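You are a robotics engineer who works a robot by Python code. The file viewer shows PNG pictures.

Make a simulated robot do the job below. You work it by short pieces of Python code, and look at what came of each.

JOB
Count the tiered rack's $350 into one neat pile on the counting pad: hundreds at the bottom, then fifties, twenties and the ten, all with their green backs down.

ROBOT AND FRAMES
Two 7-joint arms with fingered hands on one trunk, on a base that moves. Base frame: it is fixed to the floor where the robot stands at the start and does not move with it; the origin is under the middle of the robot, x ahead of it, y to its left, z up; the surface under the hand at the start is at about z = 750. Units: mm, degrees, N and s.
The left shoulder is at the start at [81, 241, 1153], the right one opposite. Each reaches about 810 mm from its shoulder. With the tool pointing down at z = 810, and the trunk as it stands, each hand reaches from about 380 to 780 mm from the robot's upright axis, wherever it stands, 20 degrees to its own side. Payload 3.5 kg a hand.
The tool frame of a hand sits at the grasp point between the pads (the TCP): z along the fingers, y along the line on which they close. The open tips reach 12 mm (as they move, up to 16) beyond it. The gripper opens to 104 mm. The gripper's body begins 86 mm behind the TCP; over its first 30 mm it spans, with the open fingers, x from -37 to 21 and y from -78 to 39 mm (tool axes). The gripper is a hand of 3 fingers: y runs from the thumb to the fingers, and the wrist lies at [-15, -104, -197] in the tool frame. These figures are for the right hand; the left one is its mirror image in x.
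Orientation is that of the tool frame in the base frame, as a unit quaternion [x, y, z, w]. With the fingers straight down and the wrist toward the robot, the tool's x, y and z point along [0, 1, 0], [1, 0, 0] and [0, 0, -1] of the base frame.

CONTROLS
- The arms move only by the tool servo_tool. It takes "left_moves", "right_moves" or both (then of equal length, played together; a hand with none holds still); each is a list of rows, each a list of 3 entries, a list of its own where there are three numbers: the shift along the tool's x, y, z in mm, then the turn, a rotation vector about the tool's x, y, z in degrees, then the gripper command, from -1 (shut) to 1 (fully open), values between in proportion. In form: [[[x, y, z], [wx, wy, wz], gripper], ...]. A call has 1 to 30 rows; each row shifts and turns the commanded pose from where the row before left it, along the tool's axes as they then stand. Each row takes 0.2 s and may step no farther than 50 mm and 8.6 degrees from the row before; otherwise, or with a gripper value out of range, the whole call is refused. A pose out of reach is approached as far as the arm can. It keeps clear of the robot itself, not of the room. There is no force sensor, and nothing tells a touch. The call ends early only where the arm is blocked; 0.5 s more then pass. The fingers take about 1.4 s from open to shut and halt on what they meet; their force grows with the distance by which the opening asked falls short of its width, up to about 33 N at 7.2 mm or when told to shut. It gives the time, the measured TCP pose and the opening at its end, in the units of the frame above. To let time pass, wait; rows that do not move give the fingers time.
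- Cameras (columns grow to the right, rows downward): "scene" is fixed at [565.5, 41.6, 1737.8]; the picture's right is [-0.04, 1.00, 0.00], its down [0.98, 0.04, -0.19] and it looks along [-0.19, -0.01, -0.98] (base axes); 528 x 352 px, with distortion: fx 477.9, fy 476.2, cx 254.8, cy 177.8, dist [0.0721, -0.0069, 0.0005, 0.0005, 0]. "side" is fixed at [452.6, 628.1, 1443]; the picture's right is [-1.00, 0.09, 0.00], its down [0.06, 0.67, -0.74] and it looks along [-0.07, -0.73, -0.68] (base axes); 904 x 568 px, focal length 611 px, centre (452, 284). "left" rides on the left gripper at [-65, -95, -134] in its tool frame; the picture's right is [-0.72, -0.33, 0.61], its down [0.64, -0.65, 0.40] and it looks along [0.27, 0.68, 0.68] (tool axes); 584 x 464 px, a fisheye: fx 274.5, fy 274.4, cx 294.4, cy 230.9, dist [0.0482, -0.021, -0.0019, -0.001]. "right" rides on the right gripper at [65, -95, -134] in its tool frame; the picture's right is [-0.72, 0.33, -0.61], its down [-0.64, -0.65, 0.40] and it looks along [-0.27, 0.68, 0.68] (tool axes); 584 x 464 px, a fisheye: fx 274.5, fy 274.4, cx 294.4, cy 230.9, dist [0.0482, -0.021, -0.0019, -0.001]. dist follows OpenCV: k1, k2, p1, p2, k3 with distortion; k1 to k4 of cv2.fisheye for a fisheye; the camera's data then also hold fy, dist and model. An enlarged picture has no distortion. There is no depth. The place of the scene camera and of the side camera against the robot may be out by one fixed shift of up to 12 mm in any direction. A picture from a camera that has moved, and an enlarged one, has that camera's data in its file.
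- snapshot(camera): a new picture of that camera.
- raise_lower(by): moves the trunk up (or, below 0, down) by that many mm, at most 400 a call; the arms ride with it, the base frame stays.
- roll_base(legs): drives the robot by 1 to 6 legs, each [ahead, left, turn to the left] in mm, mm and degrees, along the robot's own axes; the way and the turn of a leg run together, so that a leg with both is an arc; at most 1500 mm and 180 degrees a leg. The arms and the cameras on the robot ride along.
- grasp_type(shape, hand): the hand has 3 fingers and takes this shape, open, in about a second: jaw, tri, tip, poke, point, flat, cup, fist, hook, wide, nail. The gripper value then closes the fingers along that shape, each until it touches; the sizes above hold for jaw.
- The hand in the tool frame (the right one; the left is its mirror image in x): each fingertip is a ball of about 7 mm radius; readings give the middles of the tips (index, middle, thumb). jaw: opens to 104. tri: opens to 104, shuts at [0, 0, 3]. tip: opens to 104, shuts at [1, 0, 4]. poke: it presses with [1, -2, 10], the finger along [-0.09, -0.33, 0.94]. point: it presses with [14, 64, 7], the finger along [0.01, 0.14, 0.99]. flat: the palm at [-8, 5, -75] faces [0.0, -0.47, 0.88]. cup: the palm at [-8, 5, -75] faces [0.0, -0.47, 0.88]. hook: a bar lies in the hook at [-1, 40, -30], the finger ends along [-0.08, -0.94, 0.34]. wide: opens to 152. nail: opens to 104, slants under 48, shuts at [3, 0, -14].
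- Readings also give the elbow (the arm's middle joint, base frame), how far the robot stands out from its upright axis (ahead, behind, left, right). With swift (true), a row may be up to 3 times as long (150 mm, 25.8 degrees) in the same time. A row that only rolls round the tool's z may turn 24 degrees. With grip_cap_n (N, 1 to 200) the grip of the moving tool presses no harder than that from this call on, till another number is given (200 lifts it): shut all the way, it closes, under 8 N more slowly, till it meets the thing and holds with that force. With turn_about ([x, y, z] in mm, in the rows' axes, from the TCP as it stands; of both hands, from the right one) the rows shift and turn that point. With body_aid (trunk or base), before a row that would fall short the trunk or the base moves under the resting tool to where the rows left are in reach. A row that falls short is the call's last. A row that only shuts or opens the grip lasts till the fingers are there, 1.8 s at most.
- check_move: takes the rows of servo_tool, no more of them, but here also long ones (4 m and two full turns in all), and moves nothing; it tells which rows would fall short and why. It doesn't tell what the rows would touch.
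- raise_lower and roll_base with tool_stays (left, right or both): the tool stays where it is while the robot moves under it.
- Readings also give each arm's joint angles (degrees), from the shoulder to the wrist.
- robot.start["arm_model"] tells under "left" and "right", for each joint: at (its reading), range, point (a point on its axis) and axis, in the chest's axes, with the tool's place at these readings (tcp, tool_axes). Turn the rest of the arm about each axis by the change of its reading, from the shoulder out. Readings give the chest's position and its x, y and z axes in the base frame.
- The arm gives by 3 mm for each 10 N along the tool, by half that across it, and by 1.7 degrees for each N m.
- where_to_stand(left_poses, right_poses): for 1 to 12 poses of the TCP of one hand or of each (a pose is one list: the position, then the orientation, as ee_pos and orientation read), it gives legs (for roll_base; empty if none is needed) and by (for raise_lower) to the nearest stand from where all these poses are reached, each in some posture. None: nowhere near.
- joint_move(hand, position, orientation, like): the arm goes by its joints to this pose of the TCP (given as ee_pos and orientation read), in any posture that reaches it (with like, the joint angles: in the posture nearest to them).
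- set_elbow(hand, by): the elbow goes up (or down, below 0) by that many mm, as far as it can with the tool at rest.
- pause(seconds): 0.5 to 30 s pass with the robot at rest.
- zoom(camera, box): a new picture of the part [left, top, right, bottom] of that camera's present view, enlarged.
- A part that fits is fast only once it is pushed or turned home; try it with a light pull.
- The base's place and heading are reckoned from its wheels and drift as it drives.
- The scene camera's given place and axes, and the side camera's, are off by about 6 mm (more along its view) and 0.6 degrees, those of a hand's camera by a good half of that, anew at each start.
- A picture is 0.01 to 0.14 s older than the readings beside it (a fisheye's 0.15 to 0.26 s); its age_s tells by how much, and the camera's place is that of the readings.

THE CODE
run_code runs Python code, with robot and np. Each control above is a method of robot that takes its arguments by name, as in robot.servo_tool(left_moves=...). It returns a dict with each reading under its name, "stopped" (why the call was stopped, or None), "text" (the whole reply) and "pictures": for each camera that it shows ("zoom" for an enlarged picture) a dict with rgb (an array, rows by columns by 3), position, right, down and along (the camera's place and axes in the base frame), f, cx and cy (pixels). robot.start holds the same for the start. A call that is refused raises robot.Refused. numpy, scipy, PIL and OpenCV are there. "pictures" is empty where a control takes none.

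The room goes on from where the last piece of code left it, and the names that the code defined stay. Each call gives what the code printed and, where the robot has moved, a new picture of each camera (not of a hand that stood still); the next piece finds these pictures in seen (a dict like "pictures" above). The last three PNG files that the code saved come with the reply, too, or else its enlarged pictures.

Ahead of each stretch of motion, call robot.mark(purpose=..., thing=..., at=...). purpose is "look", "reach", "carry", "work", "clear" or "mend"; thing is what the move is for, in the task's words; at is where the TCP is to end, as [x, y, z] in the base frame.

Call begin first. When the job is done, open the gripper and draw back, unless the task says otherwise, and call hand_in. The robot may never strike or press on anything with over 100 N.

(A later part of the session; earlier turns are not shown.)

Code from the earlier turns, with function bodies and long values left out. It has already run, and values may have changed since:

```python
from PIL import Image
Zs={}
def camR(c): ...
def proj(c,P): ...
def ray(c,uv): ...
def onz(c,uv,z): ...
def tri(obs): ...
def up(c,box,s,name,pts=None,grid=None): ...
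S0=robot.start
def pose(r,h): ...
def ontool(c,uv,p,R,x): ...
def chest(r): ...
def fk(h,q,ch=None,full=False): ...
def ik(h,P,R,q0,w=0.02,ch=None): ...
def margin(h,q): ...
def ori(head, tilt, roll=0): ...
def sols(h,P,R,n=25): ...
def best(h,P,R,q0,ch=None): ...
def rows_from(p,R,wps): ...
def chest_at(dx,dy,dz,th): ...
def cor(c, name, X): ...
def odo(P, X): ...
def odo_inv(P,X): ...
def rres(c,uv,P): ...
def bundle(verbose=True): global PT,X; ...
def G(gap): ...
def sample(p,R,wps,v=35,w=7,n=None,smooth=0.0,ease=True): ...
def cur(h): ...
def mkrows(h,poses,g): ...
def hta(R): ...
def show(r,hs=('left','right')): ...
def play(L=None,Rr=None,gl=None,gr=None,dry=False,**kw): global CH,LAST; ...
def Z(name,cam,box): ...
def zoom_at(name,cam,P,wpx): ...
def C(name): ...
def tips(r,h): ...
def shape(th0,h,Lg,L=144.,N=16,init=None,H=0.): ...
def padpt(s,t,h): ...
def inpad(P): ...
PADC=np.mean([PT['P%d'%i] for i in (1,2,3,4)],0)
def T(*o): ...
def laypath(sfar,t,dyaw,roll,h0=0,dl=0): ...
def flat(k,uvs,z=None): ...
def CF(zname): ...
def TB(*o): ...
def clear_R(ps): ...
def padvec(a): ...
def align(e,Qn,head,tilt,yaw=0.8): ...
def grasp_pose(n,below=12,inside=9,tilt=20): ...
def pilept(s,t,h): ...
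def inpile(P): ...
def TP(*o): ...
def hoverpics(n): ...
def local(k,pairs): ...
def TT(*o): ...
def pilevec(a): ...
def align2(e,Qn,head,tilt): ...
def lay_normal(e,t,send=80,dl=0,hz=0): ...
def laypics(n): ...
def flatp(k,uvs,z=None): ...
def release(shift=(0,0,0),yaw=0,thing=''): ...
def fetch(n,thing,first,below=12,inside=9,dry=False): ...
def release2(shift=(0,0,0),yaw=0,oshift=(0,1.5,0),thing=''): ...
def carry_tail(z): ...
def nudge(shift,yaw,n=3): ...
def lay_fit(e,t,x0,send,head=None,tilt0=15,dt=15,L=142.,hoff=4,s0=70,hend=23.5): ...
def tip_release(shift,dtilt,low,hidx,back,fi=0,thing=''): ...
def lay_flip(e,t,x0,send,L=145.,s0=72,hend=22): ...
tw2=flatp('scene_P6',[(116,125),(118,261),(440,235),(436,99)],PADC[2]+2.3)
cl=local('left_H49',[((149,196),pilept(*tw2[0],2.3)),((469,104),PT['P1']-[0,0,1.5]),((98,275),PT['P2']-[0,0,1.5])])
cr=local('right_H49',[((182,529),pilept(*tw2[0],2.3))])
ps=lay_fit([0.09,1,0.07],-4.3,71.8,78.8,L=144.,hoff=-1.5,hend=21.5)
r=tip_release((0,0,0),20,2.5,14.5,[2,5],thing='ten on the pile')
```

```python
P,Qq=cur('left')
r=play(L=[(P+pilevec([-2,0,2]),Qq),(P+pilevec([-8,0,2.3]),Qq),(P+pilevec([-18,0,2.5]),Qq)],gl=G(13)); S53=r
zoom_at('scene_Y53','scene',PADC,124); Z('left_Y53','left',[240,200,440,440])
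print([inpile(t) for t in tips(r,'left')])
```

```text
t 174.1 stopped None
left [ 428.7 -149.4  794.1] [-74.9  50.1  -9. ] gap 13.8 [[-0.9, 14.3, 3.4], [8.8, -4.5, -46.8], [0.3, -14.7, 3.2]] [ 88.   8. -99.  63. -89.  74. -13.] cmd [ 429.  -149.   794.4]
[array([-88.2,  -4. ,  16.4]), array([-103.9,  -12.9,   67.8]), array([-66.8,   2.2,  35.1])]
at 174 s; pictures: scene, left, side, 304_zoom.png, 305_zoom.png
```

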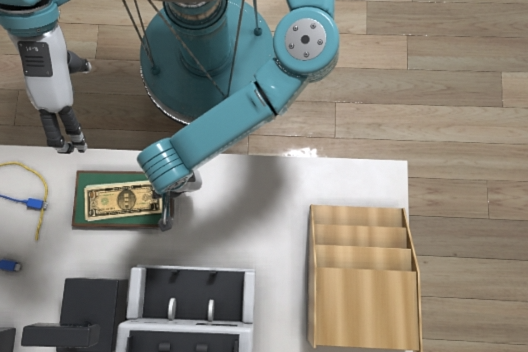

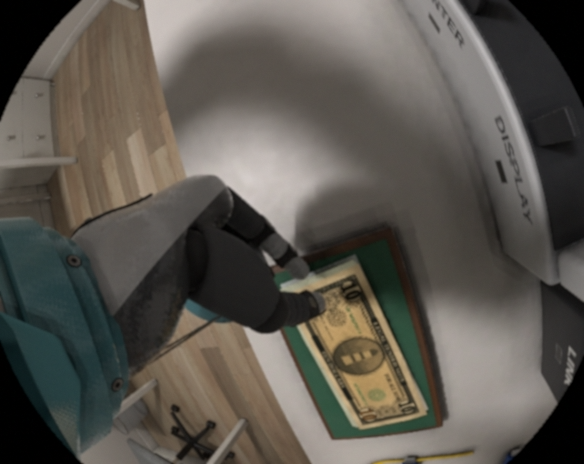

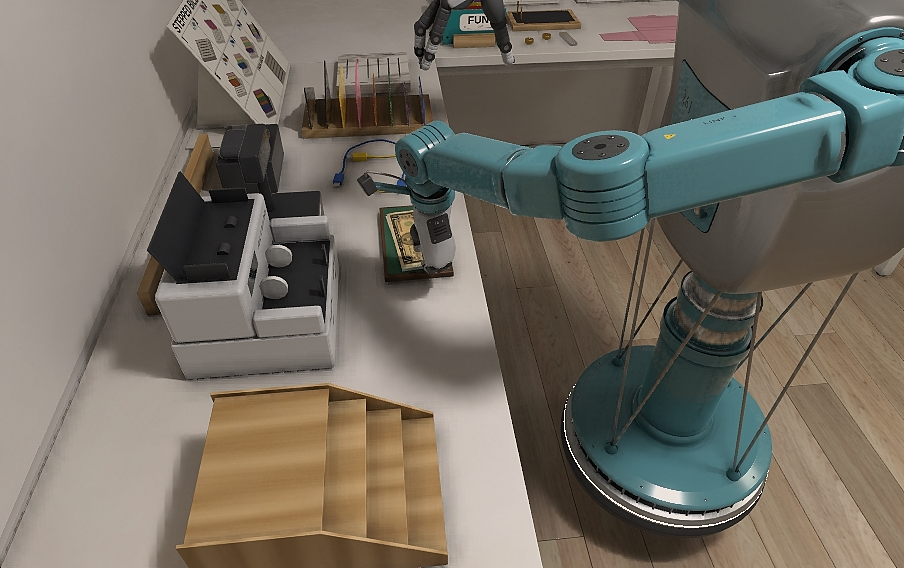

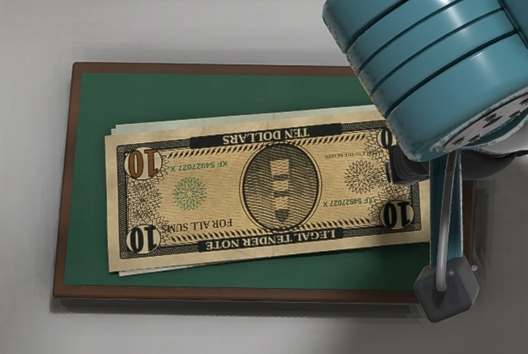

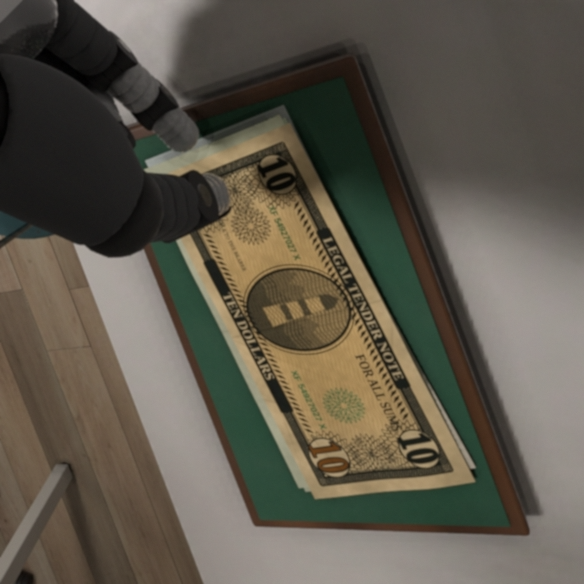

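```python
w=[([422,-105,822],ori(-72,46,-7),30),([400,20,900],ori(-58,38,0),38)]
ps=sample(*cur('left'),w,v=40,w=8,smooth=0.6); print(len(ps),clear_R(ps))
robot.mark(purpose='clear',thing='finished pile on the counting pad',at=[400,20,900])
gs=[G(13),G(20),G(45)]+[1]*(len(ps)-3)
r=play(L=ps+[ps[-1]],gl=gs+[1]); S54=r
zoom_at('scene_F','scene',PADC,110); zoom_at('side_F','side',PADC,150); Z('right_F','right',[160,235,290,365])
```

```text
7 [ 76.  99. 126. 158. 192. 224. 239.]
t 176.0 stopped None
left [401.   19.6 900.2] [-58.1  38.1  -0. ] gap 103.8 [[0.3, 57.9, 1.5], [8.8, -4.5, -46.8], [-0.4, -58.5, 1.3]] [ 97.  50. -96. 107. -94.  68.  -1.] cmd [400.  20. 900.]
at 176 s; pictures: scene, left, side, 308_zoom.png, 309_zoom.png, 310_zoom.png
```

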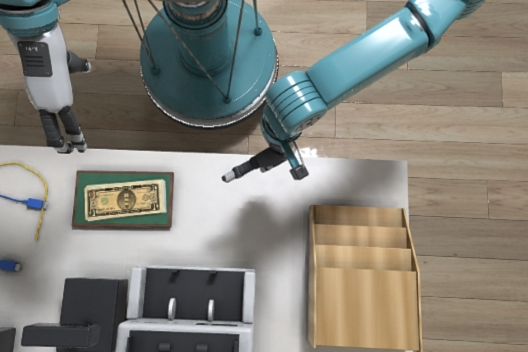

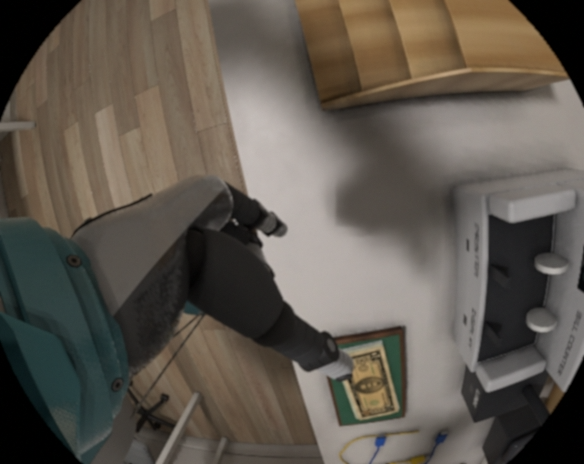

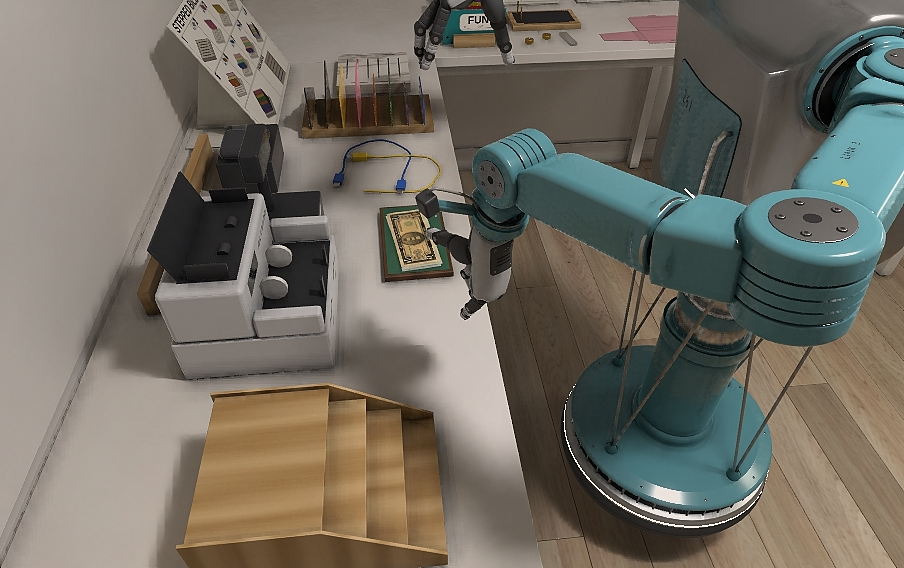

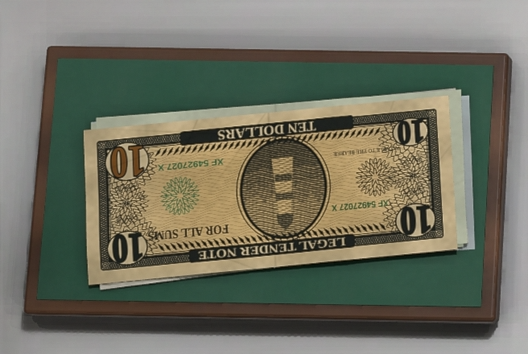

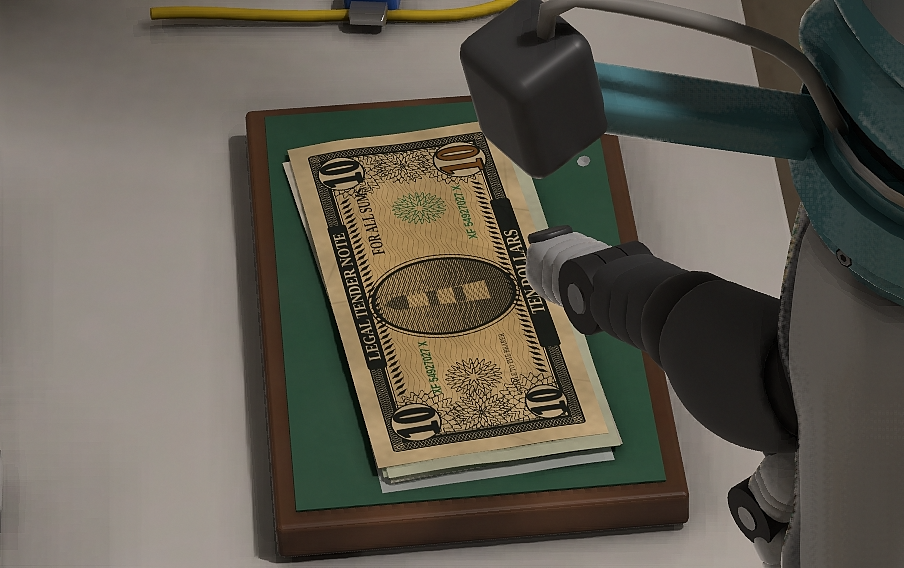

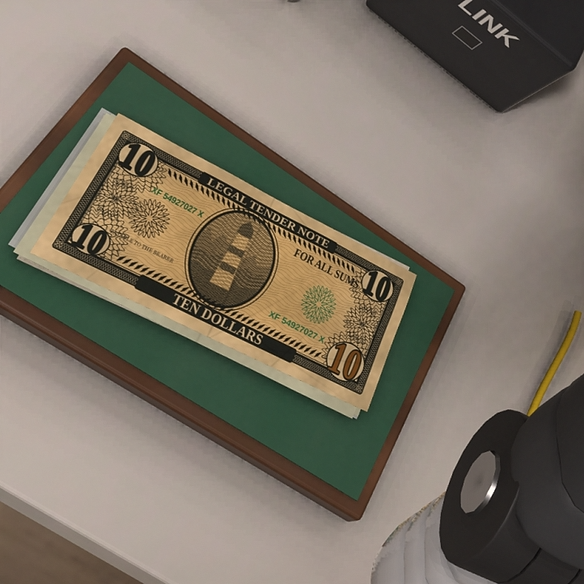

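```python
ten=[TT(('scene_F',a),('right_F',b))[0] for a,b in [((83,130),(368,411)),((89,285),(418,273)),((457,249),(118,113)),((448,94),(32,250))]]
print('ten',np.round(ten,1).tolist())
print('bottom near',flatp('scene_F',[(469,96),(474,248)],PADC[2]-1.5),'fifty far',flatp('scene_F',[(100,290)],PADC[2]+0.5),'twenty far',flatp('scene_F',[(96,117)],PADC[2]+2.3))
a=S0['pictures']['side']['rgb']; b=robot.snapshot(camera='side')['pictures']['side']['rgb']
Image.fromarray(np.hstack([a[:,130:480],b[:,130:480]]).astype(np.uint8)).save('cmp.png')
```

```text
ten [[83.0, -29.9, 2.4], [81.6, 36.6, 2.6], [-73.5, 34.1, 2.4], [-72.9, -31.9, 5.4]]
bottom near [array([-81. , -31.8]), array([-80. ,  33.8])] fifty far [array([77.4, 38.8])] twenty far [array([ 77.2, -35. ])]
at 176 s; pictures: cmp.png
```

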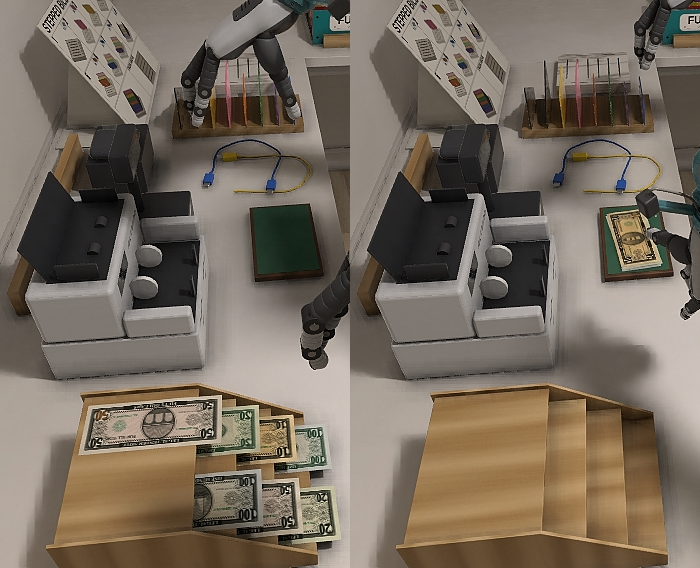

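Request:
hand_in()

```text
Handed in.
```

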